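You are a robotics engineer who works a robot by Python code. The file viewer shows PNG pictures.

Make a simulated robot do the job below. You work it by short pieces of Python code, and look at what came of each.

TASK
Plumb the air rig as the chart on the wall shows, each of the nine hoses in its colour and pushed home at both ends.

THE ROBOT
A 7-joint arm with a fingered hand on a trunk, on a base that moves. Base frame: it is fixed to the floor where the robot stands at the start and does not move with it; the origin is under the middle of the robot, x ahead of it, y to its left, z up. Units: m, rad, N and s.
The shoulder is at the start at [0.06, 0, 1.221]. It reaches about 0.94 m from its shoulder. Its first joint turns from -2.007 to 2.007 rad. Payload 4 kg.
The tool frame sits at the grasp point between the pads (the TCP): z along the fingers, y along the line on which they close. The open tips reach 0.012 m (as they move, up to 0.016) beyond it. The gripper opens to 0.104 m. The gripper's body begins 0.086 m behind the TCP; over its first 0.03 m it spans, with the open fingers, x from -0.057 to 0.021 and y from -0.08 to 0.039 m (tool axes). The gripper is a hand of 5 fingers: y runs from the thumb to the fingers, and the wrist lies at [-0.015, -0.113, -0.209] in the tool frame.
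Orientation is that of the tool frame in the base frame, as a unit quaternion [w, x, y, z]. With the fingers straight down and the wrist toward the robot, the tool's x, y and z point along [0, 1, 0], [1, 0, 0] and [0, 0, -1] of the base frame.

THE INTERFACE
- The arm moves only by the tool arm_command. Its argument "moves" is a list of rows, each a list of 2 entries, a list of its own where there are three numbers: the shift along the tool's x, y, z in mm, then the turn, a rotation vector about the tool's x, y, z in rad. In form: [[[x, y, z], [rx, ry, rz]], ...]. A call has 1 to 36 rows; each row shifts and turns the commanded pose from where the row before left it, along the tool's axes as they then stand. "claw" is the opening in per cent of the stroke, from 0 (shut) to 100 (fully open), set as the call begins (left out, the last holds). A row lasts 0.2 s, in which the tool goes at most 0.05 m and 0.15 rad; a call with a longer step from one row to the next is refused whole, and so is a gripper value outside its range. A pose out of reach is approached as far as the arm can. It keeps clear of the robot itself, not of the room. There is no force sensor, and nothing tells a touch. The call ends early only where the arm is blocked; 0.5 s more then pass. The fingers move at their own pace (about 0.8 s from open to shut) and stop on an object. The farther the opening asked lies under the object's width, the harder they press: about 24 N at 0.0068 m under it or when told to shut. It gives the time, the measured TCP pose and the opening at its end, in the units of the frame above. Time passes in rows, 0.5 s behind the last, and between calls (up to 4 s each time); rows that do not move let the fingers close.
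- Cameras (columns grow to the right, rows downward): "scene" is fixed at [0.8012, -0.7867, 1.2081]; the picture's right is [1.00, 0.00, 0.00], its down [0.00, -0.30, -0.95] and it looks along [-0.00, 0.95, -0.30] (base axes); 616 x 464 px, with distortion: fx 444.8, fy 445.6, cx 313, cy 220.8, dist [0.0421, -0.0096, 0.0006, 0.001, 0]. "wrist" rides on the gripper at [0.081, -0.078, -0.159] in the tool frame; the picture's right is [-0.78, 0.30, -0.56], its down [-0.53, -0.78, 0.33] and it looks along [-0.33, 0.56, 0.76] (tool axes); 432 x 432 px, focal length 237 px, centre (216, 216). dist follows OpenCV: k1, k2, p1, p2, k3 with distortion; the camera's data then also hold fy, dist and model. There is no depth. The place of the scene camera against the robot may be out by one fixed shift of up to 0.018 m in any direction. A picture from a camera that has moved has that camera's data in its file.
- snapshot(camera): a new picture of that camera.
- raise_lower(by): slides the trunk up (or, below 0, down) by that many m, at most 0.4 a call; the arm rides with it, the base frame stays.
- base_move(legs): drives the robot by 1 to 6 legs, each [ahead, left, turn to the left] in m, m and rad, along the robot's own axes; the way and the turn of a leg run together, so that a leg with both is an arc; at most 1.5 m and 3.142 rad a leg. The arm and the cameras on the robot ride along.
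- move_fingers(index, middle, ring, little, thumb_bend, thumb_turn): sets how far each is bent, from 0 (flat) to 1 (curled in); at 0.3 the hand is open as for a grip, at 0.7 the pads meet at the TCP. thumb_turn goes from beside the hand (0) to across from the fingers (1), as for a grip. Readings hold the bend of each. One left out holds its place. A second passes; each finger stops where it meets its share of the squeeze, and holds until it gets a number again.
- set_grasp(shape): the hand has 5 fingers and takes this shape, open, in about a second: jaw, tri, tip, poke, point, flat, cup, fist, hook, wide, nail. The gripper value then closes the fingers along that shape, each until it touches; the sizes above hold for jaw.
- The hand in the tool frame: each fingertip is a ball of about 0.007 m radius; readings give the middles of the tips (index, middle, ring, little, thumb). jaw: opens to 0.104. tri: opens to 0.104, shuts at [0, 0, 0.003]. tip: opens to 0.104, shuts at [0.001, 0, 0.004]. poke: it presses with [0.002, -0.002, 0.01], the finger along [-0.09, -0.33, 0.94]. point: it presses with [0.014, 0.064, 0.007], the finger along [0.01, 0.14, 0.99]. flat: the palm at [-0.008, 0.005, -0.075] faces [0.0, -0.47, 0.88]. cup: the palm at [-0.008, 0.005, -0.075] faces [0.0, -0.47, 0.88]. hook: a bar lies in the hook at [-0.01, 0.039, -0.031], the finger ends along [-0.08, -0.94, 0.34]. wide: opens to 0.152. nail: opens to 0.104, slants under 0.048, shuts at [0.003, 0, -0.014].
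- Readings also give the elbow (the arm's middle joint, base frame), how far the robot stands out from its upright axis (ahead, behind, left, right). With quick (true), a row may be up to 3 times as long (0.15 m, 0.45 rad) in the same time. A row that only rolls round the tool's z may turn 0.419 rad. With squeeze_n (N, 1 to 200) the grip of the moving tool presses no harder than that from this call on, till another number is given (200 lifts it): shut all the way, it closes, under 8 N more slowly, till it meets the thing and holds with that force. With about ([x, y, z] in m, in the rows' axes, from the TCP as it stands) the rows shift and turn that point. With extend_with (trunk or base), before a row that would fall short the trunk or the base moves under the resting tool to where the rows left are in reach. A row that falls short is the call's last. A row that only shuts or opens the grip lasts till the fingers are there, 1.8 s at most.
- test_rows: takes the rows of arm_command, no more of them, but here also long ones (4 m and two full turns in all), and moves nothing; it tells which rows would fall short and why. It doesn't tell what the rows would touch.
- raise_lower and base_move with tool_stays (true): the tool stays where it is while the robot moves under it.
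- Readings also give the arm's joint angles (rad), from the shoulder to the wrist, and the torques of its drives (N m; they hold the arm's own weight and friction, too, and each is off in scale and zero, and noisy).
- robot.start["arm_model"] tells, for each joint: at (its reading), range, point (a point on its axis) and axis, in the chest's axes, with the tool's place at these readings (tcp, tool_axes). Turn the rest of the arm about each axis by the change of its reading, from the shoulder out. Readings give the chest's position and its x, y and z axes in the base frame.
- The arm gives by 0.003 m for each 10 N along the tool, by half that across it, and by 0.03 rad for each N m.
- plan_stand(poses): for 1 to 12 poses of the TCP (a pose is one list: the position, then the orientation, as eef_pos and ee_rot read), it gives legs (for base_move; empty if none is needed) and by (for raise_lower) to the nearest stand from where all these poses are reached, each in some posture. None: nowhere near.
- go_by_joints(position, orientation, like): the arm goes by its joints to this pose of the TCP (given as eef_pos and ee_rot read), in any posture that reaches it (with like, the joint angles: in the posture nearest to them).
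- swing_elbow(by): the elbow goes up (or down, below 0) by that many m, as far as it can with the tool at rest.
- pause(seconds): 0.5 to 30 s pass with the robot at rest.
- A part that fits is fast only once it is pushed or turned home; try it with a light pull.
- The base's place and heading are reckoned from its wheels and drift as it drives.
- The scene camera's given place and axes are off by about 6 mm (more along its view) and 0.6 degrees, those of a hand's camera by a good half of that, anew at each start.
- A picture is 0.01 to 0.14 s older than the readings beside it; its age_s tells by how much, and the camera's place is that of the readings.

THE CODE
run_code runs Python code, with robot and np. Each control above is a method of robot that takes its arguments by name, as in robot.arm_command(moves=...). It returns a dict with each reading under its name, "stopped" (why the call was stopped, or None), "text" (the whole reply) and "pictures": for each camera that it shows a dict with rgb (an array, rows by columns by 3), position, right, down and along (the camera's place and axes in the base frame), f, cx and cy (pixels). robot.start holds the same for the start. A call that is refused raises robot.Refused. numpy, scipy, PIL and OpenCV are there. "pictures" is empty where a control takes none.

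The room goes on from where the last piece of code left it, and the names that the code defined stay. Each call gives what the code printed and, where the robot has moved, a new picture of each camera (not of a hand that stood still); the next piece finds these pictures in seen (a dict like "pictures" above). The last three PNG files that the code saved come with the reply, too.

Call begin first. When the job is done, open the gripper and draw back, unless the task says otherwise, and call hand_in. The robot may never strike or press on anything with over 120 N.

Request:
begin()

```text
The code runs in /workdir/runs/start0.
t: 0.0
eef_pos: [0.2389, 0.4992, 1.0767]
ee_rot: [0.0, 0.707, 0.707, 0.0]
opening: 0.1037
shape: jaw
bend: [0.3, 0.3, 0.3, 0.3, 0.3, 0.97]
fingertips: [[0.0058, 0.0582, 0.0043], [-0.0111, 0.0589, 0.0035], [-0.0284, 0.0594, 0.0005], [-0.0425, 0.0564, -0.0187], [0.0003, -0.0585, 0.0023]]
joint angles: [-1.785, 0.698, -0.497, 1.588, -0.436, 0.852, 1.688]
joint torques: [0.38, -19.18, -4.06, -6.83, -0.97, -0.05, -0.25]
elbow: [0.0123, 0.2211, 1.49]
trunk travel left (down, up): [-0.801, 0.189]
robot x, y, heading: [0.0023, -0.0004, 0.0]
stands out: [0.316, 0.276, 0.534, 0.276]
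chest position: [0.0008, 0.0028, 1.221]
chest axes: [[1.0, 0.0, -0.0001], [0.0, 1.0, -0.0024], [0.0001, 0.0024, 1.0]]
at 0 s; pictures: scene, wrist
```

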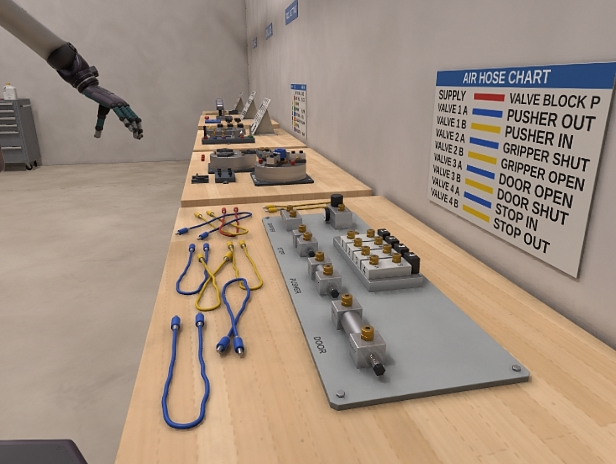

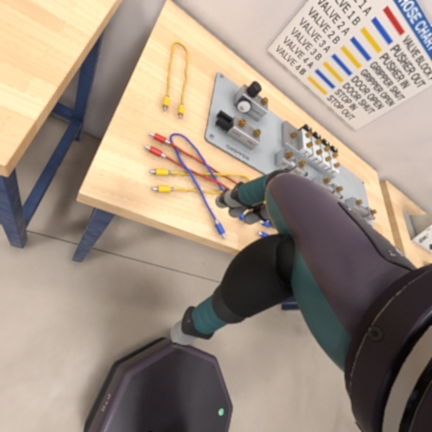

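```python
from PIL import Image
import cv2, json
s=robot.start
for k,v in s.items():
    if k not in('pictures','text'): print(k,v)
for c,p in s['pictures'].items():
    print(c,{k:v for k,v in p.items() if k!='rgb'})
im=s['pictures']['scene']['rgb']
Image.fromarray(im).resize((616*3,464*3),Image.LANCZOS).save('scene_big.png')
Image.fromarray(s['pictures']['wrist']['rgb']).resize((432*3,432*3),Image.LANCZOS).save('wrist_big.png')
import os; print(os.getcwd())
```

```text
stopped None
t 0.0
eef_pos [0.2389, 0.4992, 1.0767]
ee_rot [0.0, 0.707, 0.707, 0.0]
opening 0.1037
shape jaw
bend [0.3, 0.3, 0.3, 0.3, 0.3, 0.97]
fingertips [[0.0058, 0.0582, 0.0043], [-0.0111, 0.0589, 0.0035], [-0.0284, 0.0594, 0.0005], [-0.0425, 0.0564, -0.0187], [0.0003, -0.0585, 0.0023]]
joint angles [-1.785, 0.698, -0.497, 1.588, -0.436, 0.852, 1.688]
joint torques [0.38, -19.18, -4.06, -6.83, -0.97, -0.05, -0.25]
elbow [0.0123, 0.2211, 1.49]
trunk travel left (down, up) [-0.801, 0.189]
robot x, y, heading [0.0023, -0.0004, 0.0]
stands out [0.316, 0.276, 0.534, 0.276]
chest position [0.0008, 0.0028, 1.221]
chest axes [[1.0, 0.0, -0.0001], [0.0, 1.0, -0.0024], [0.0001, 0.0024, 1.0]]
arm_model {'at': [-1.78477, 0.69866, -0.49724, 1.58755, -0.43616, 0.85224, 1.68826], 'range': [[-1.95477, 1.95477], [-0.31416, 2.70526], [-2.56563, 2.56563], [0.03491, 2.6529], [-2.86234, 2.86234], [-2.00713, 2.00713], [-3.00197, 3.00197]], 'point': [[0.0599, -0.0026, -0.0999], [0.0599, -0.0029, 0.0001], [0.0456, 0.0629, 0.0807], [0.0121, 0.2165, 0.2686], [0.0485, 0.3004, 0.2041], [0.126, 0.4789, 0.067], [0.1681, 0.4791, 0.011]], 'axis': [[0.0001, 0.0024, -1.0], [-0.9772, -0.2123, -0.0006], [-0.1366, 0.6267, 0.7672], [-0.9364, 0.171, -0.3064], [0.3255, 0.7497, -0.5762], [-0.7933, -0.1151, -0.5979], [0.6016, 0.0029, -0.7988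]], 'slides': [False, False, False, False, False, False, False], 'tcp': [0.2394, 0.4946, -0.1422], 'tool_axes': [[0.0, 1.0, 0.0036], [1.0, 0.0, -0.0003], [-0.0003, 0.0036, -1.0]]}
scene {'position': array([ 0.8012, -0.7867,  1.2081]), 'right': array([1.    , 0.0024, 0.    ]), 'down': array([ 7.000e-04, -2.991e-01, -9.542e-01]), 'along': array([-0.0023,  0.9542, -0.2991]), 'f': 444.8, 'cx': 313.0, 'cy': 220.8, 'fy': 445.6, 'dist': array([ 0.0421, -0.0096,  0.0006,  0.001 ,  0.    ]), 'model': 'radial', 'age_s': 0.092}
wrist {'position': array([0.1607, 0.5809, 1.2355]), 'right': array([ 0.2954, -0.7744,  0.5596]), 'down': array([-0.7766, -0.5358, -0.3316]), 'along': array([ 0.5565, -0.3367, -0.7595]), 'f': 237.1, 'cx': 216.0, 'cy': 216.0, 'age_s': 0.103}
/workdir/runs/start0
at 0 s; pictures: scene_big.png, wrist_big.png
```

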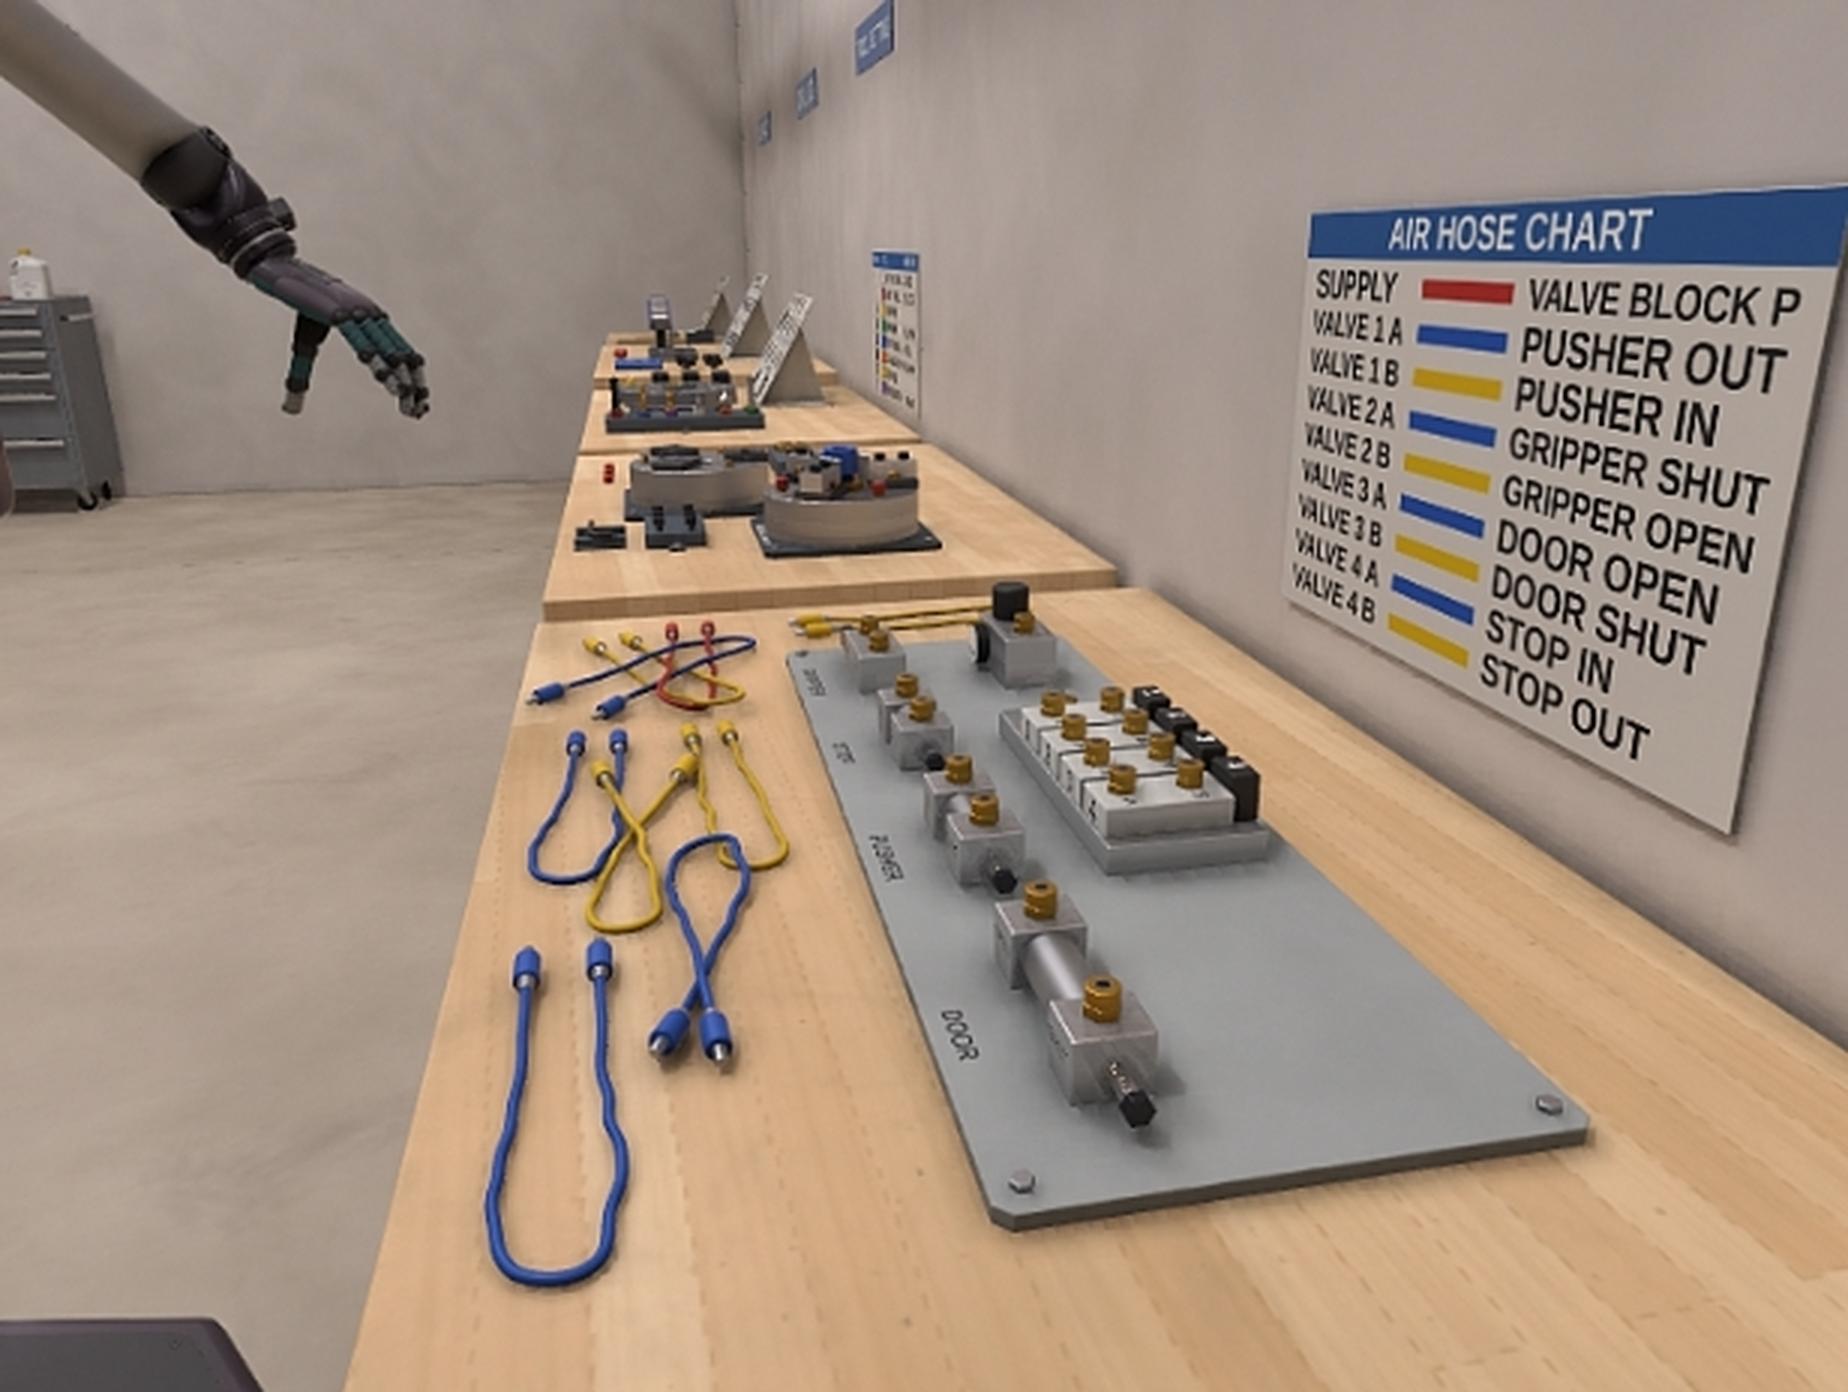

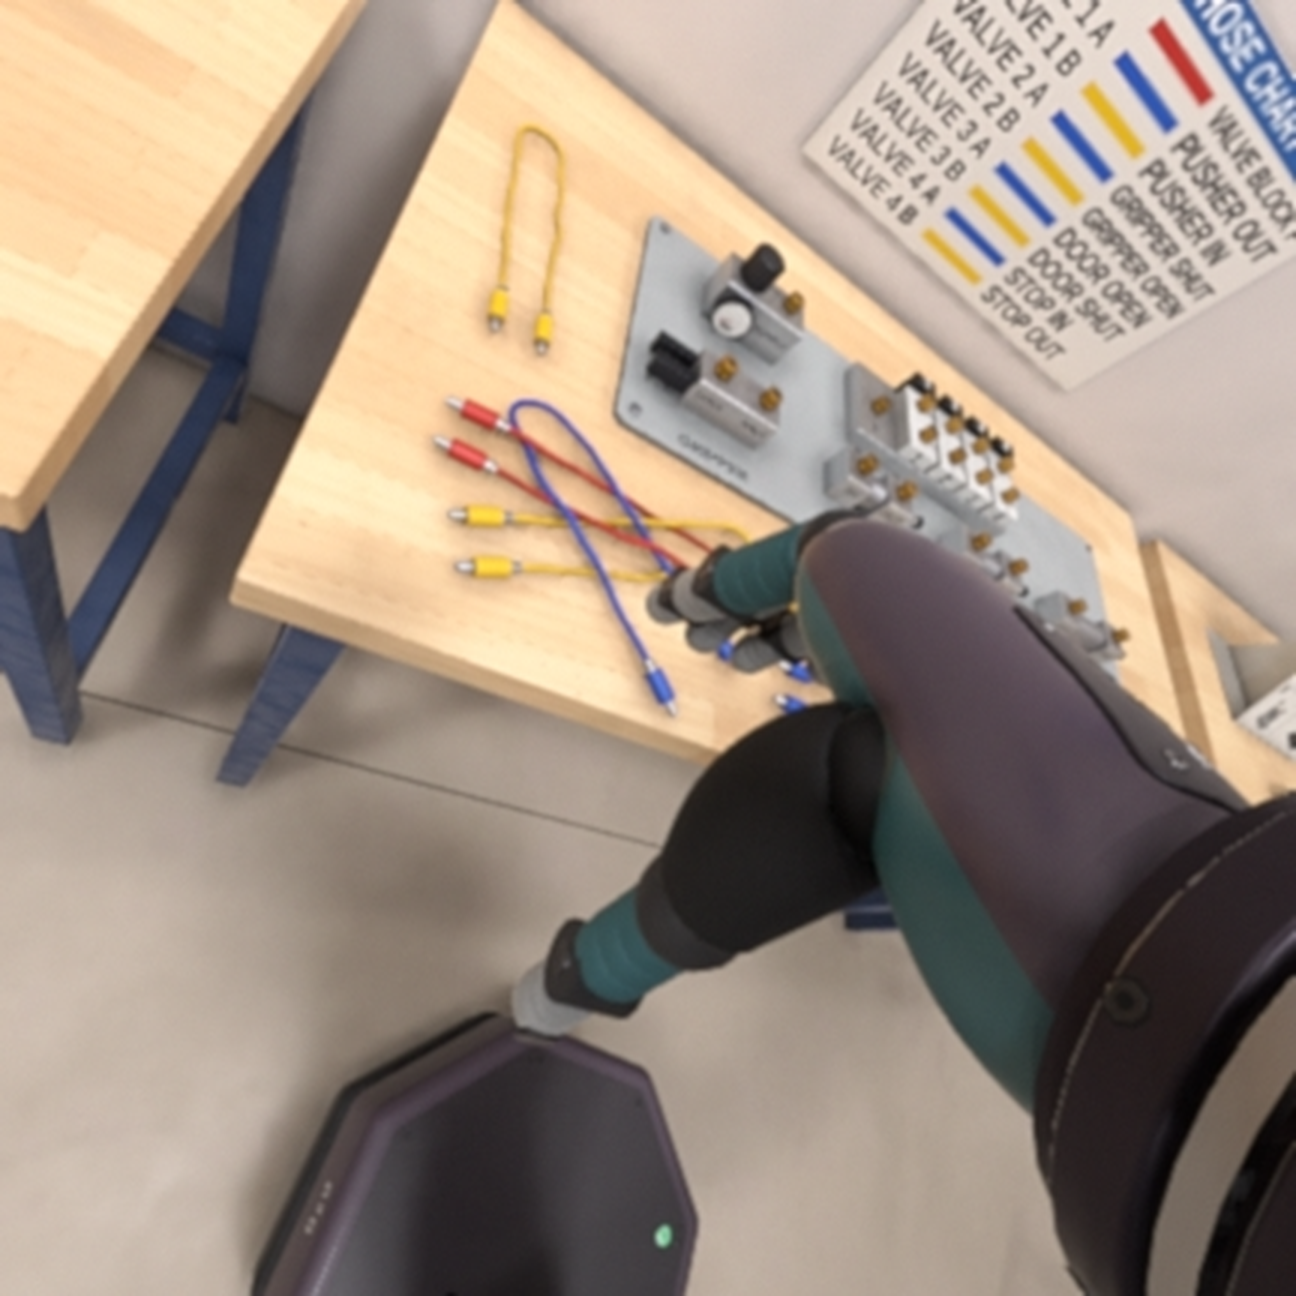

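```python
import time
lib = r'''
import numpy as np, cv2, pickle
from PIL import Image, ImageDraw
from scipy.spatial.transform import Rotation as Rot
def q2R(q): return Rot.from_quat([q[1],q[2],q[3],q[0]]).as_matrix()
def R2q(R):
    x,y,z,w=Rot.from_matrix(R).as_quat(); return [float(w),float(x),float(y),float(z)]
def rv(v): return Rot.from_rotvec(np.array(v,float)).as_matrix()
def unit(v):
    v=np.array(v,float); return v/np.linalg.norm(v)
def camR(p): return np.array([p['right'],p['down'],p['along']]).T
def ray(p,uv):
    K=np.array([[p['f'],0,p['cx']],[0,p.get('fy',p['f']),p['cy']],[0,0,1.]])
    d=np.array(p['dist']) if 'dist' in p else np.zeros(5)
    n=cv2.undistortPoints(np.array([[uv]],float),K,d)[0,0]
    return np.array(p['position']), unit(camR(p)@np.array([n[0],n[1],1]))
def proj(p,X):
    X=np.atleast_2d(np.array(X,float))
    c=(X-np.array(p['position']))@camR(p)
    K=np.array([[p['f'],0,p['cx']],[0,p.get('fy',p['f']),p['cy']],[0,0,1.]])
    d=np.array(p['dist']) if 'dist' in p else np.zeros(5)
    u=cv2.projectPoints(c,np.zeros(3),np.zeros(3),K,d)[0][:,0]
    return u[0] if len(u)==1 else u
def onz(p,uv,z):
    o,d=ray(p,uv); return o+d*(z-o[2])/d[2]
def tri(obs):
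    A=np.zeros((3,3));b=np.zeros(3);rs=[]
    for p,uv in obs:
        o,d=ray(p,uv);M=np.eye(3)-np.outer(d,d);A+=M;b+=M@o;rs.append((o,M))
    X=np.linalg.solve(A,b)
    return X,[round(float(np.linalg.norm(M@(X-o))*1000),1) for o,M in rs]
def crop(p,box,sc,name,grid=0,marks=None):
    im=p['rgb'] if isinstance(p,dict) else p
    x0,y0,x1,y1=[int(round(b)) for b in box]
    I=Image.fromarray(im).crop((x0,y0,x1,y1)).resize(((x1-x0)*sc,(y1-y0)*sc),Image.BICUBIC)
    D=ImageDraw.Draw(I)
    if grid:
        for x in range((x0//grid+1)*grid,x1,grid):
            X=(x-x0+.5)*sc; D.line([X,0,X,8],fill=(255,0,255)); D.text((X+2,8),str(x),fill=(255,0,255))
        for y in range((y0//grid+1)*grid,y1,grid):
            Y=(y-y0+.5)*sc; D.line([0,Y,8,Y],fill=(255,0,255)); D.text((10,Y-5),str(y),fill=(255,0,255))
    if marks is not None:
        for m in marks:
            X=(m[0]-x0+.5)*sc;Y=(m[1]-y0+.5)*sc
            col=m[2] if len(m)>2 else (0,255,0)
            D.line([X-4,Y,X+4,Y],fill=col);D.line([X,Y-4,X,Y+4],fill=col)
    if name: I.save(name)
    return I
'''
open('lib.py','w').write(lib); exec(lib)
S0=s['pictures']['scene'];W0=s['pictures']['wrist']
def f3(u): return ((u[0]+.5)/3-.5,(u[1]+.5)/3-.5)
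for n,a,b in [('supply',(1024,618),(794,298)),('table corner',(540,622),(236,578)),('table corner far',(1140,588),(503,0)),('bolt',(803,653),(635,408)),('door2',(1102,985),(1121,632)),('red1',(672,630),(462,453)),('blue',(547,692),(660,685))]:
    print(n,tri([(S0,f3(a)),(W0,f3(b))]))
```

```text
supply (array([0.87950559, 0.41341127, 0.88217521]), [6.4, 6.4])
table corner (array([0.35089478, 0.64941552, 0.80543222]), [1.0, 1.0])
table corner far (array([1.04505849, 0.80897536, 0.81001609]), [5.2, 5.2])
bolt (array([0.6641772 , 0.49232239, 0.82208239]), [5.1, 5.1])
door2 (array([ 0.88335492, -0.21232556,  0.87135648]), [7.8, 7.8])
red1 (array([0.51327006, 0.58742043, 0.81655962]), [2.8, 2.8])
blue (array([0.44105555, 0.37572727, 0.81776106]), [3.3, 3.3])
at 0 s; pictures: none, as the robot has not moved
```

```python
lib2=r'''
def topmap(p,z,xr,yr,res,name=None,grid=0.1):
    xs=np.arange(xr[1],xr[0],-res); ys=np.arange(yr[1],yr[0],-res)
    X,Y=np.meshgrid(xs,ys,indexing='ij')
    P=np.stack([X.ravel(),Y.ravel(),np.full(X.size,z)],1)
    u=proj(p,P).reshape(X.shape+(2,)).astype(np.float32)
    dep=((P-np.array(p['position']))@np.array(p['along'])).reshape(X.shape)
    u[dep<0.01]=-10
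    im=cv2.remap(p['rgb'],u[...,0],u[...,1],cv2.INTER_CUBIC)
    I=Image.fromarray(im);D=ImageDraw.Draw(I)
    if grid:
        for x in np.arange(np.ceil(xr[0]/grid)*grid,xr[1],grid):
            r=(xr[1]-x)/res; D.line([0,r,10,r],fill=(255,0,255)); D.text((12,r-5),'%.2f'%x,fill=(255,0,255))
            for y in np.arange(np.ceil(yr[0]/grid)*grid,yr[1],grid):
                c=(yr[1]-y)/res; D.line([c-2,r,c+2,r],fill=(255,0,255));D.line([c,r-2,c,r+2],fill=(255,0,255))
        for y in np.arange(np.ceil(yr[0]/grid)*grid,yr[1],grid):
            c=(yr[1]-y)/res; D.line([c,0,c,10],fill=(255,0,255)); D.text((c+2,12),'%.2f'%y,fill=(255,0,255))
    if name: I.save(name)
    return I
'''
open('lib2.py','w').write(lib2); exec(lib2)
topmap(S0,0.81,(0.25,1.35),(-0.55,0.9),0.001,'map.png')
topmap(W0,0.81,(0.25,1.35),(-0.55,0.9),0.001,'map2.png')
for u in [(540,622),(345,1390),(1140,588),(1847,1070),(790,655),(1000,1225),(1588,1135)]: print(onz(S0,f3(u),0.81))
```

```text
[0.35634721 0.63496396 0.81      ]
[ 0.58426967 -0.39597887  0.81      ]
[1.04025318 0.78958832 0.81      ]
[ 1.25388337 -0.19476825  0.81      ]
[0.64541808 0.51152671 0.81      ]
[ 0.82544584 -0.31270903  0.81      ]
[ 1.10175726 -0.249168    0.81      ]
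at 0 s; pictures: map.png, map2.png
```

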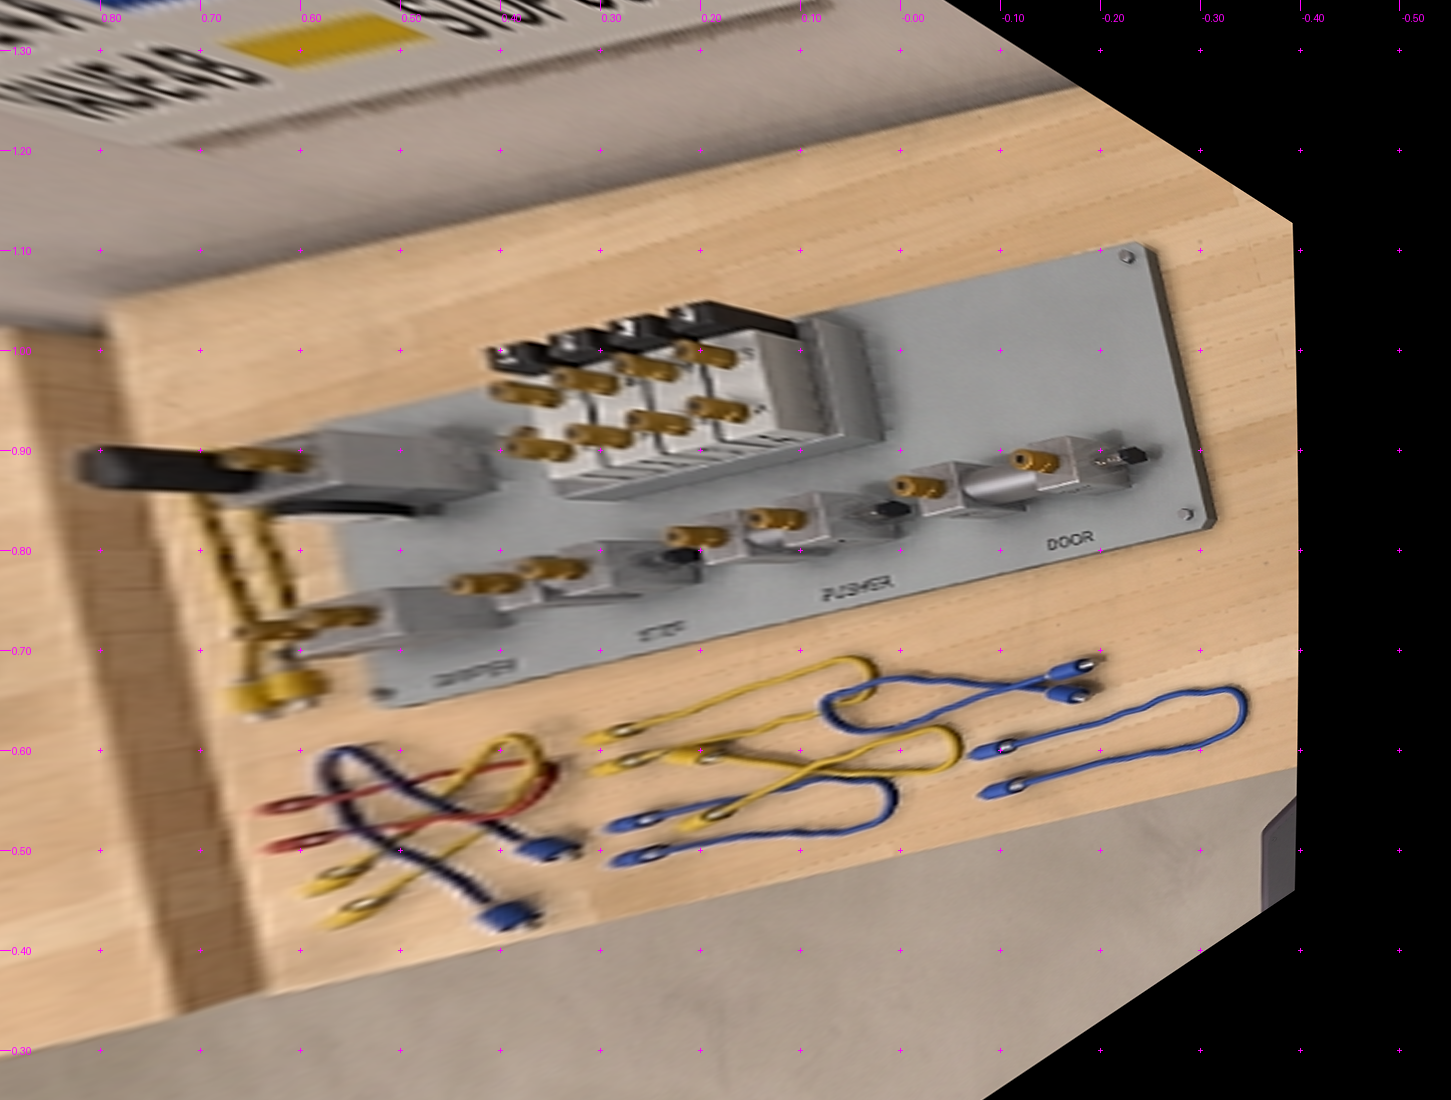

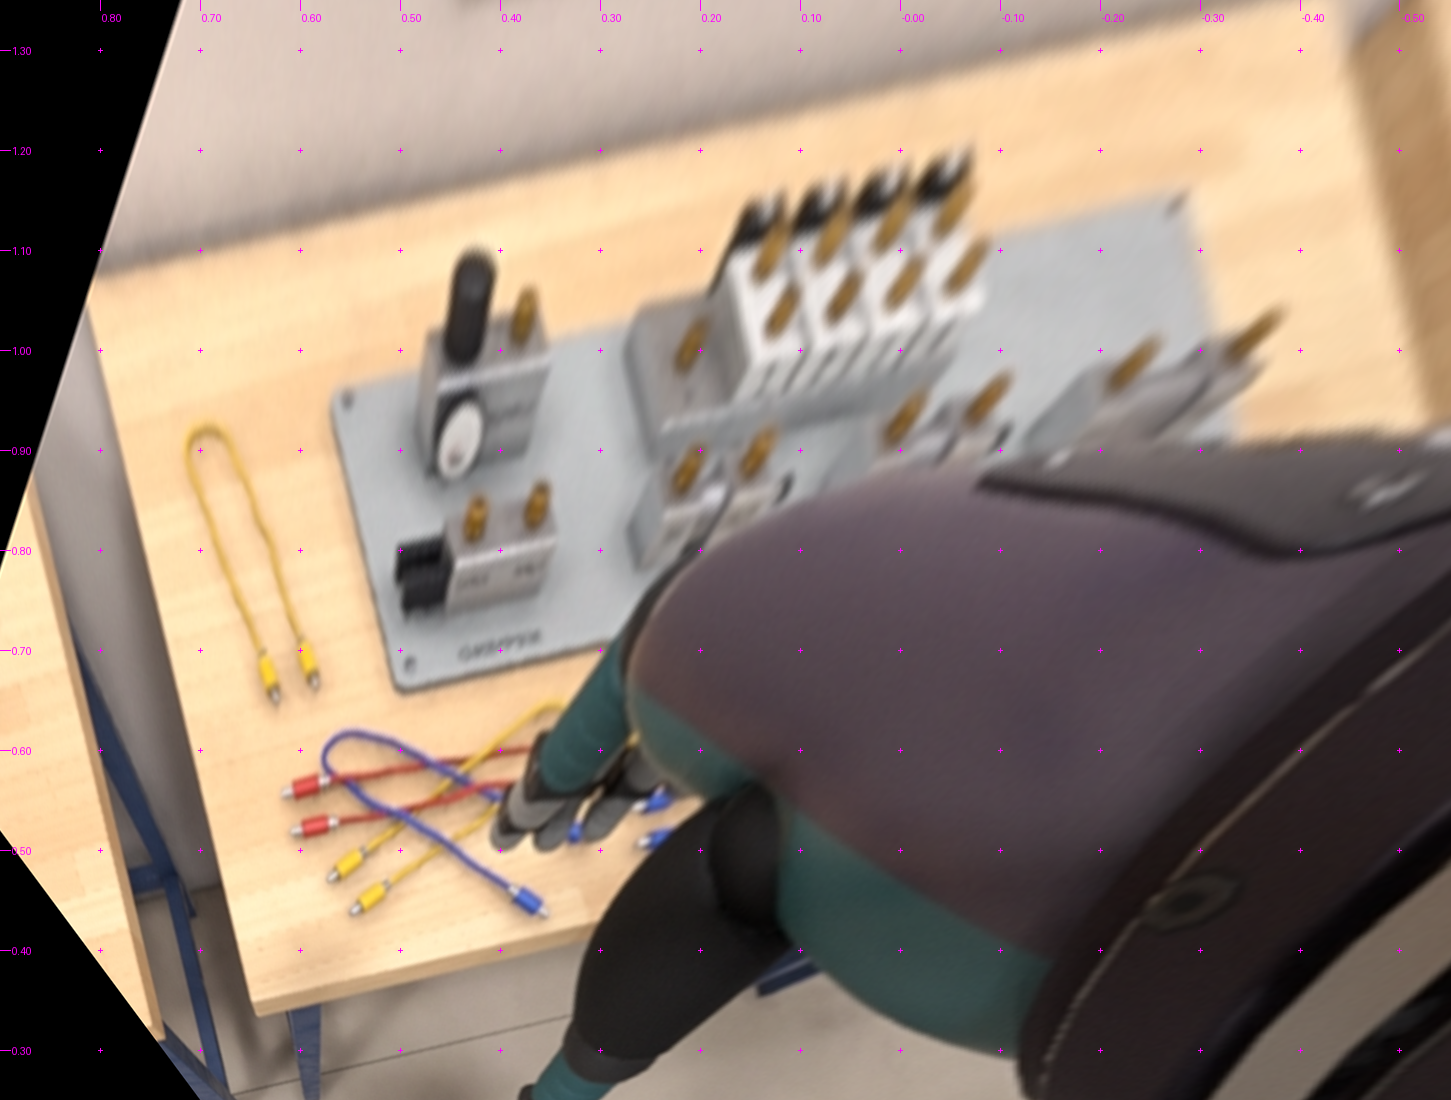

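```python
lib3=r'''
from scipy.optimize import least_squares
AM=robot.start['arm_model']
AT=np.array(AM['at']);PT=np.array(AM['point']);AX=np.array([unit(a) for a in AM['axis']]);RG=np.array(AM['range'])
TCP0=np.array(AM['tcp']);U_,_,V_=np.linalg.svd(np.array(AM['tool_axes']).T);TR0=U_@V_
def rod(a,t):
    K=np.array([[0,-a[2],a[1]],[a[2],0,-a[0]],[-a[1],a[0],0]]);return np.eye(3)+np.sin(t)*K+(1-np.cos(t))*K@K
def fk(q,full=False):
    R=np.eye(3);t=np.zeros(3);ps=[];ax=[]
    for i in range(7):
        ps.append(R@PT[i]+t);ax.append(R@AX[i])
        Ri=rod(AX[i],q[i]-AT[i]);ti=PT[i]-Ri@PT[i]
        t=R@ti+t;R=R@Ri
    if full: return R@TCP0+t,R@TR0,np.array(ps),np.array(ax)
    return R@TCP0+t,R@TR0
def ik(p,R,q0,it=60,wnull=0.0):
    q=np.array(q0,float)
    for k in range(it):
        P,RR,ps,ax=fk(q,True)
        e=np.r_[p-P,0.3*Rot.from_matrix(R@RR.T).as_rotvec()]
        if np.linalg.norm(e)<2e-4 and (wnull==0 or k>25): break
        J=np.vstack([np.cross(ax,P-ps).T,0.3*ax.T])
        Ji=J.T@np.linalg.inv(J@J.T+1e-4*np.eye(6))
        dq=Ji@e
        if wnull and k<it-10:
            m=(q-RG.mean(1))/((RG[:,1]-RG[:,0])/2)
            dq+=-(np.eye(7)-Ji@J)@(wnull*m**5)
        n=np.abs(dq).max()
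        if n>0.4: dq*=0.4/n
        q=np.clip(q+dq,RG[:,0],RG[:,1])
    return q,np.linalg.norm(e)
def margin(q): return float(np.min(np.minimum(q-RG[:,0],RG[:,1]-q)))
'''
open('lib3.py','w').write(lib3); exec(lib3)
np.set_printoptions(precision=4,suppress=True,linewidth=160)
P,R,ps,ax=fk(np.zeros(7),True);print(P,R,ps,ax,sep='\n')
print('wrist in tool',R.T@(ps[5]-P), 'j7 axis in tool',R.T@ax[6])
```

```text
[0.0949 0.0099 0.9355]
[[-0.     -0.7987  0.6017]
 [ 1.     -0.0015 -0.002 ]
 [ 0.0025  0.6017  0.7987]]
[[ 0.0599 -0.0026 -0.0999]
 [ 0.0598 -0.0028  0.0001]
 [ 0.0598 -0.0031  0.1051]
 [ 0.0598 -0.0037  0.3501]
 [ 0.0598 -0.0039  0.462 ]
 [ 0.0597 -0.0046  0.7001]
 [ 0.0597 -0.0047  0.7701]]
[[ 0.0001  0.0024 -1.    ]
 [ 0.      1.      0.0024]
 [-0.0001 -0.0024  1.    ]
 [-0.0001  1.      0.0024]
 [-0.0002 -0.0025  1.    ]
 [ 0.      1.      0.0025]
 [-0.0001 -0.0025  1.    ]]
wrist in tool [-0.015  -0.1135 -0.2092] j7 axis in tool [0.     0.6018 0.7986]
at 0 s; pictures: none, as the robot has not moved
```

```python
lib4=r'''
ST={'r':robot.start}
LOG=[]
def upd(r):
    ST['r']=r
    if r.get('stopped'): print('STOPPED:',r['stopped'])
    return r
def cur():
    r=ST['r'];return np.array(r['eef_pos'],float),q2R(r['ee_rot'])
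def show(keys=('eef_pos','ee_rot','opening','bend','joint angles')):
    print({k:ST['r'][k] for k in keys})
'''
open('lib4.py','w').write(lib4); exec(lib4)
r=upd(robot.base_move(legs=[[0,0,0.218],[0.15,0.03,0]]))
print(r['text'])
```

```text
t: 2.6
eef_pos: [0.2693, 0.6037, 1.0763]
ee_rot: [0.0, 0.627, 0.779, -0.001]
opening: 0.1037
shape: jaw
bend: [0.3, 0.3, 0.3, 0.3, 0.3, 0.97]
fingertips: [[0.0058, 0.0582, 0.0043], [-0.0111, 0.0589, 0.0035], [-0.0284, 0.0594, 0.0005], [-0.0425, 0.0564, -0.0187], [0.0003, -0.0585, 0.0023]]
joint angles: [-1.784, 0.698, -0.497, 1.585, -0.436, 0.855, 1.686]
joint torques: [0.22, -19.34, -4.11, -7.17, -0.97, -0.08, -0.17]
elbow: [0.103, 0.2788, 1.489]
trunk travel left (down, up): [-0.801, 0.189]
robot x, y, heading: [0.1424, 0.0602, 0.217]
stands out: [0.316, 0.276, 0.535, 0.276]
chest position: [0.1428, 0.0653, 1.2203]
chest axes: [[0.9765, 0.2157, -0.0003], [-0.2157, 0.9765, -0.0024], [-0.0002, 0.0024, 1.0]]
at 3 s; pictures: scene, wrist
```

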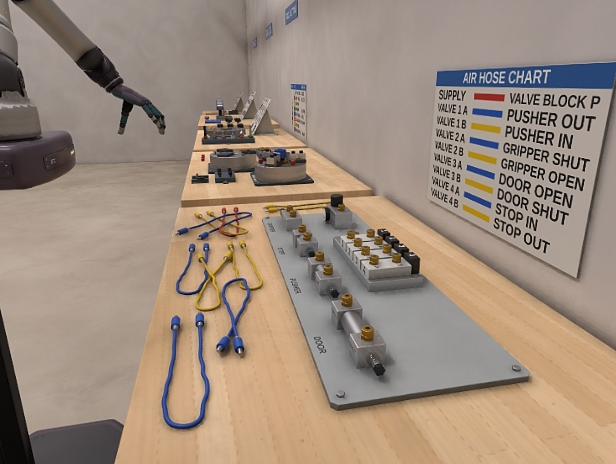

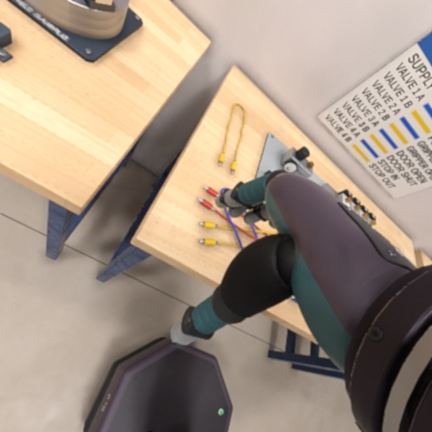

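```python
lib5=r'''
BR=rv([0,0,0.218])   # bench -> base
def bpic(p):
    q=dict(p)
    for k in('position','right','down','along'): q[k]=BR.T@np.array(p[k],float)
    return q
def cur():
    r=ST['r'];return BR.T@np.array(r['eef_pos'],float),BR.T@q2R(r['ee_rot'])
def chest():
    r=ST['r'];return BR.T@np.array(r['chest position']),BR.T@np.array(r['chest axes']).T
RD=np.array([[0,1,0],[1,0,0],[0,0,-1.]]).T
def rows_to(p0,R0,p1,R1,step=0.03,astep=0.12,nmin=1):
    w=Rot.from_matrix(R0.T@R1).as_rotvec()
    n=int(max(nmin,np.ceil(np.linalg.norm(p1-p0)/step),np.ceil(np.linalg.norm(w)/astep)))
    rows=[];R=R0
    for i in range(n):
        rows.append([(R.T@(p1-p0)/n*1000).tolist(),(w/n).tolist()]);R=R@rv(w/n)
    return rows
PICS=[]
def keep(r,tag=''):
    if r.get('pictures'):
        d={c:bpic(p) for c,p in r['pictures'].items()}
        d['r']={k:v for k,v in r.items() if k not in('pictures','text')};d['tag']=tag
        d['tool']=cur()
        PICS.append(d);return d
def send(rows,tag='',**kw):
    for i in range(0,len(rows),36):
        r=upd(robot.arm_command(moves=rows[i:i+36],**kw))
        if r.get('stopped'): break
    keep(r,tag);return r
def err(p,R):
    P,RR=cur();return (P-p)*1000,Rot.from_matrix(RR@R.T).as_rotvec()
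def goto(p,R=None,step=0.03,astep=0.12,tag='',v=True,**kw):
    p0,R0=cur();p=np.array(p,float)
    if R is None:R=R0
    r=send(rows_to(p0,R0,p,R,step,astep),tag,**kw)
    if v:
        e=err(p,R);print('goto',p,'err mm',e[0].round(1),'rad',e[1].round(3),'q',np.round(r['joint angles'],2),'open',r['opening'])
    return r
def snap(tag=''):
    d={}
    for c in('scene','wrist'):
        r=robot.snapshot(camera=c);d[c]=bpic(r['pictures'][c])
        if 'eef_pos' in r: upd(r)
    d['r']={k:v for k,v in ST['r'].items() if k not in('pictures','text')};d['tag']=tag;d['tool']=cur()
    PICS.append(d);return d
'''
open('lib5.py','w').write(lib5); exec(lib5)
print(cur(),chest())
r=goto([0.62,0.25,1.0],RD)
print(r['text']); print(r['pictures'].keys())
crop(PICS[-1]['wrist'],(0,0,432,432),3,'w.png',grid=50)
```

```text
(array([0.3935, 0.5312, 1.0763]), array([[ 0.0026,  1.    , -0.0016],
       [ 1.    , -0.0026, -0.0012],
       [-0.0013, -0.0016, -1.    ]])) (array([0.1535, 0.0329, 1.2203]), array([[ 1.    ,  0.0006,  0.0003],
       [-0.0006,  1.    ,  0.0024],
       [-0.0003, -0.0024,  1.    ]]))
goto [0.62 0.25 1.  ] err mm [ 4.3 -3.7 -1.1] rad [-0.001  0.002  0.   ] q [-1.18  0.7  -0.7   2.07 -0.74 -0.02  1.47] open 0.1037
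t: 6.1
eef_pos: [0.5563, 0.3755, 0.9989]
ee_rot: [0.0, 0.626, 0.78, -0.001]
opening: 0.1037
shape: jaw
bend: [0.3, 0.3, 0.3, 0.3, 0.3, 0.97]
fingertips: [[0.0058, 0.0582, 0.0043], [-0.0111, 0.0589, 0.0035], [-0.0284, 0.0594, 0.0005], [-0.0425, 0.0564, -0.0187], [0.0003, -0.0585, 0.0023]]
joint angles: [-1.18, 0.696, -0.696, 2.072, -0.744, -0.021, 1.47]
joint torques: [-0.23, -15.86, -4.55, -4.52, -0.19, -0.35, -0.25]
elbow: [0.2393, 0.2972, 1.4913]
joints allow a turn about the tool's z of: [3.142, -6.283]
trunk travel left (down, up): [-0.801, 0.189]
robot x, y, heading: [0.1426, 0.0603, 0.217]
stands out: [0.546, 0.276, 0.287, 0.276]
chest position: [0.1432, 0.0648, 1.2207]
chest axes: [[0.9764, 0.2158, -0.001], [-0.2158, 0.9764, -0.0017], [0.0006, 0.0019, 1.0]]
dict_keys([])
Traceback (most recent call last):
  File "code6", line 53, in <module>
    crop(PICS[-1]['wrist'],(0,0,432,432),3,'w.png',grid=50)
         ~~~~^^^^
IndexError: list index out of range
at 6 s; pictures: scene, wrist
```

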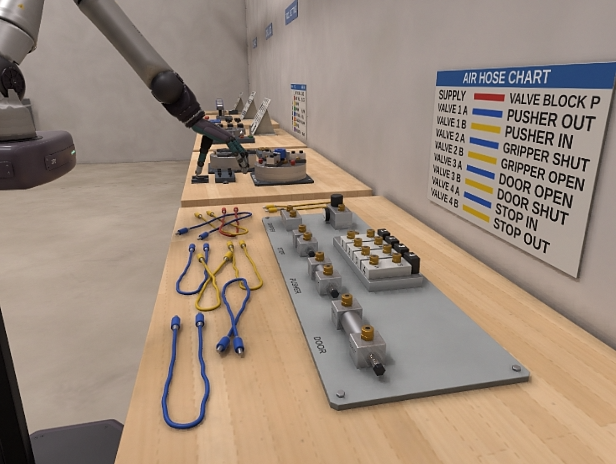

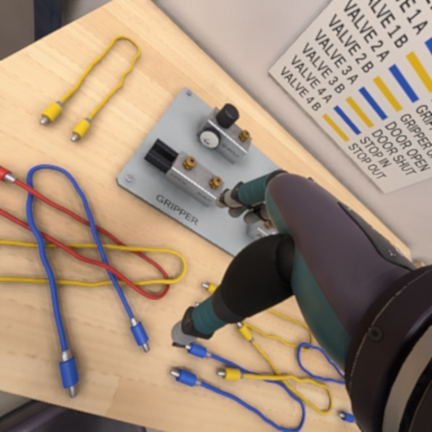

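```python
r=robot.snapshot(camera='wrist'); print(r.keys()); print(r['text'])
for i in range(3):
    r=upd(robot.pause(seconds=1)); print(cur()[0], r['ee_rot'], r['joint angles'])
for i in range(3):
    goto([0.62,0.25,1.0],RD)
    r=upd(robot.pause(seconds=1)); print(cur()[0], r['ee_rot'], r['joint angles'])
```

```text
dict_keys(['stopped', 'text', 'taken', 'pictures'])
taken
[0.6224 0.2465 0.9985] [0.0, 0.626, 0.78, -0.001] [-1.182, 0.696, -0.698, 2.073, -0.744, -0.023, 1.47]
[0.6224 0.2465 0.9985] [0.0, 0.626, 0.78, -0.001] [-1.182, 0.696, -0.698, 2.073, -0.744, -0.023, 1.47]
[0.6224 0.2465 0.9985] [0.0, 0.626, 0.78, -0.001] [-1.182, 0.696, -0.698, 2.073, -0.744, -0.023, 1.47]
goto [0.62 0.25 1.  ] err mm [-1.6  1.7  1.4] rad [-0.001  0.002  0.   ] q [-1.19  0.69 -0.7   2.07 -0.74 -0.01  1.47] open 0.1037
[0.6185 0.2513 1.001 ] [0.0, 0.626, 0.78, -0.001] [-1.194, 0.689, -0.696, 2.073, -0.738, -0.009, 1.471]
goto [0.62 0.25 1.  ] err mm [-0.9  0.4 -0.2] rad [ 0.005 -0.009  0.   ] q [-1.22  0.7  -0.72  2.08 -0.73 -0.04  1.48] open 0.1037
[0.6191 0.2502 0.9997] [0.001, 0.626, 0.78, 0.005] [-1.216, 0.705, -0.724, 2.08, -0.73, -0.035, 1.478]
goto [0.62 0.25 1.  ] err mm [ 1.1 -0.   1.7] rad [-0.003  0.003  0.   ] q [-1.18  0.69 -0.69  2.07 -0.74 -0.    1.47] open 0.1037
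[0.621  0.2503 1.0019] [0.0, 0.626, 0.78, -0.002] [-1.182, 0.684, -0.686, 2.07, -0.744, -0.002, 1.468]
at 14 s; pictures: scene, wrist
```

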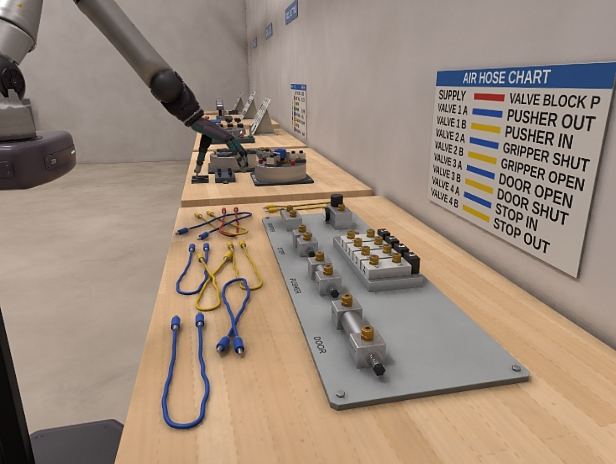

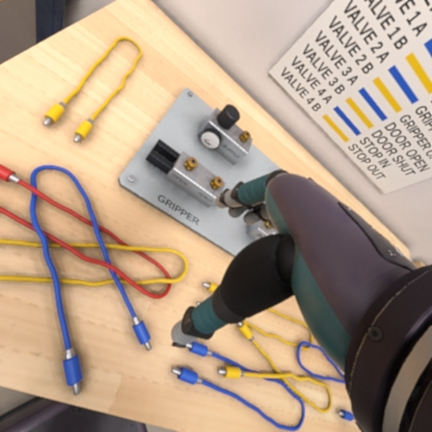

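```python
lib6=r'''
CMD={}
def sync():
    CMD['p'],CMD['R']=cur()
def send(rows,tag='',**kw):
    for i in range(0,len(rows),36):
        r=upd(robot.arm_command(moves=rows[i:i+36],**kw))
        if r.get('stopped'):
            sync();break
        for s_,w in rows[i:i+36]:
            CMD['p']=CMD['p']+CMD['R']@np.array(s_)/1000;CMD['R']=CMD['R']@rv(w)
    return r
Z=[[0,0,0],[0,0,0]]
def goto(p,R=None,step=0.03,astep=0.12,v=True,pad=0,**kw):
    p0,R0=CMD['p'],CMD['R'];p=np.array(p,float)
    if R is None:R=R0
    r=send(rows_to(p0,R0,p,R,step,astep)+[Z]*pad,**kw)
    if v:
        e=err(p,R);print('goto',p,'err',e[0].round(1),e[1].round(3),'q',np.round(r['joint angles'],2),'open',r['opening'])
    return r
def snap(tag='',wait=0.5,cams=('scene','wrist')):
    if wait: upd(robot.pause(seconds=wait))
    d={}
    for c in cams:
        r=robot.snapshot(camera=c);d[c]=bpic(r['pictures'][c])
    d['r']={k:v for k,v in ST['r'].items() if k not in('pictures','text')};d['tag']=tag;d['tool']=cur();d['cmd']=(CMD['p'].copy(),CMD['R'].copy())
    PICS.append(d);return d
def sheet(ims,name,cols=2):
    w=max(i.size[0] for i in ims);h=max(i.size[1] for i in ims)
    S=Image.new('RGB',(w*min(cols,len(ims)),h*((len(ims)+cols-1)//cols)))
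    for k,i in enumerate(ims): S.paste(i,((k%cols)*w,(k//cols)*h))
    S.save(name)
'''
open('lib6.py','w').write(lib6); exec(lib6)
sync()
ims=[]
for p in [[0.74,0.16,0.97],[0.74,0.0,0.97],[0.74,-0.15,0.97],[0.74,-0.30,0.97],[0.74,-0.42,0.97]]:
    goto(p,RD); d=snap('survey'); print(err(CMD['p'],CMD['R']))
    ims.append(crop(d['wrist'],(0,0,432,432),2,None,grid=50))
sheet(ims[:4],'a.png');sheet(ims[4:],'b.png')
```

```text
goto [0.74 0.16 0.97] err [-3.3  2.6  0.3] [-0.003  0.003  0.   ] q [-0.63  0.81 -0.45  1.83 -0.99 -0.1   1.42] open 0.1037
(array([-3.2391,  2.3989,  0.1   ]), array([-0.0025,  0.0031,  0.0002]))
goto [0.74 0.   0.97] err [-1.6  1.  -4. ] [0.002 0.001 0.   ] q [-0.33  0.83 -0.56  1.87 -1.14 -0.4   1.3 ] open 0.1037
(array([-1.3515, -0.1567, -3.2   ]), array([ 0.0019,  0.0041, -0.0026]))
goto [ 0.74 -0.15  0.97] err [-1.6 -0.8  1.7] [ 0.002  0.004 -0.003] q [-0.    0.91 -0.61  1.72 -1.4  -0.62  1.35] open 0.1037
(array([-1.6415, -0.3487,  1.4   ]), array([0.0019, 0.0041, 0.0002]))
goto [ 0.74 -0.3   0.97] err [-0.   1.1 -0.2] [0.003 0.003 0.   ] q [ 0.29  1.08 -0.66  1.39 -1.57 -0.83  1.45] open 0.1037
(array([ 0.0304,  1.3804, -0.2   ]), array([ 0.0019,  0.0041, -0.0026]))
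goto [ 0.74 -0.42  0.97] err [-1.1  0.9  0.7] [ 0.003  0.003 -0.003] q [ 0.54  1.26 -0.72  0.96 -1.66 -1.    1.61] open 0.1037
(array([-0.9195,  1.0376,  0.7   ]), array([ 0.0031,  0.0025, -0.0026]))
at 26 s; pictures: scene, wrist, a.png, b.png
```

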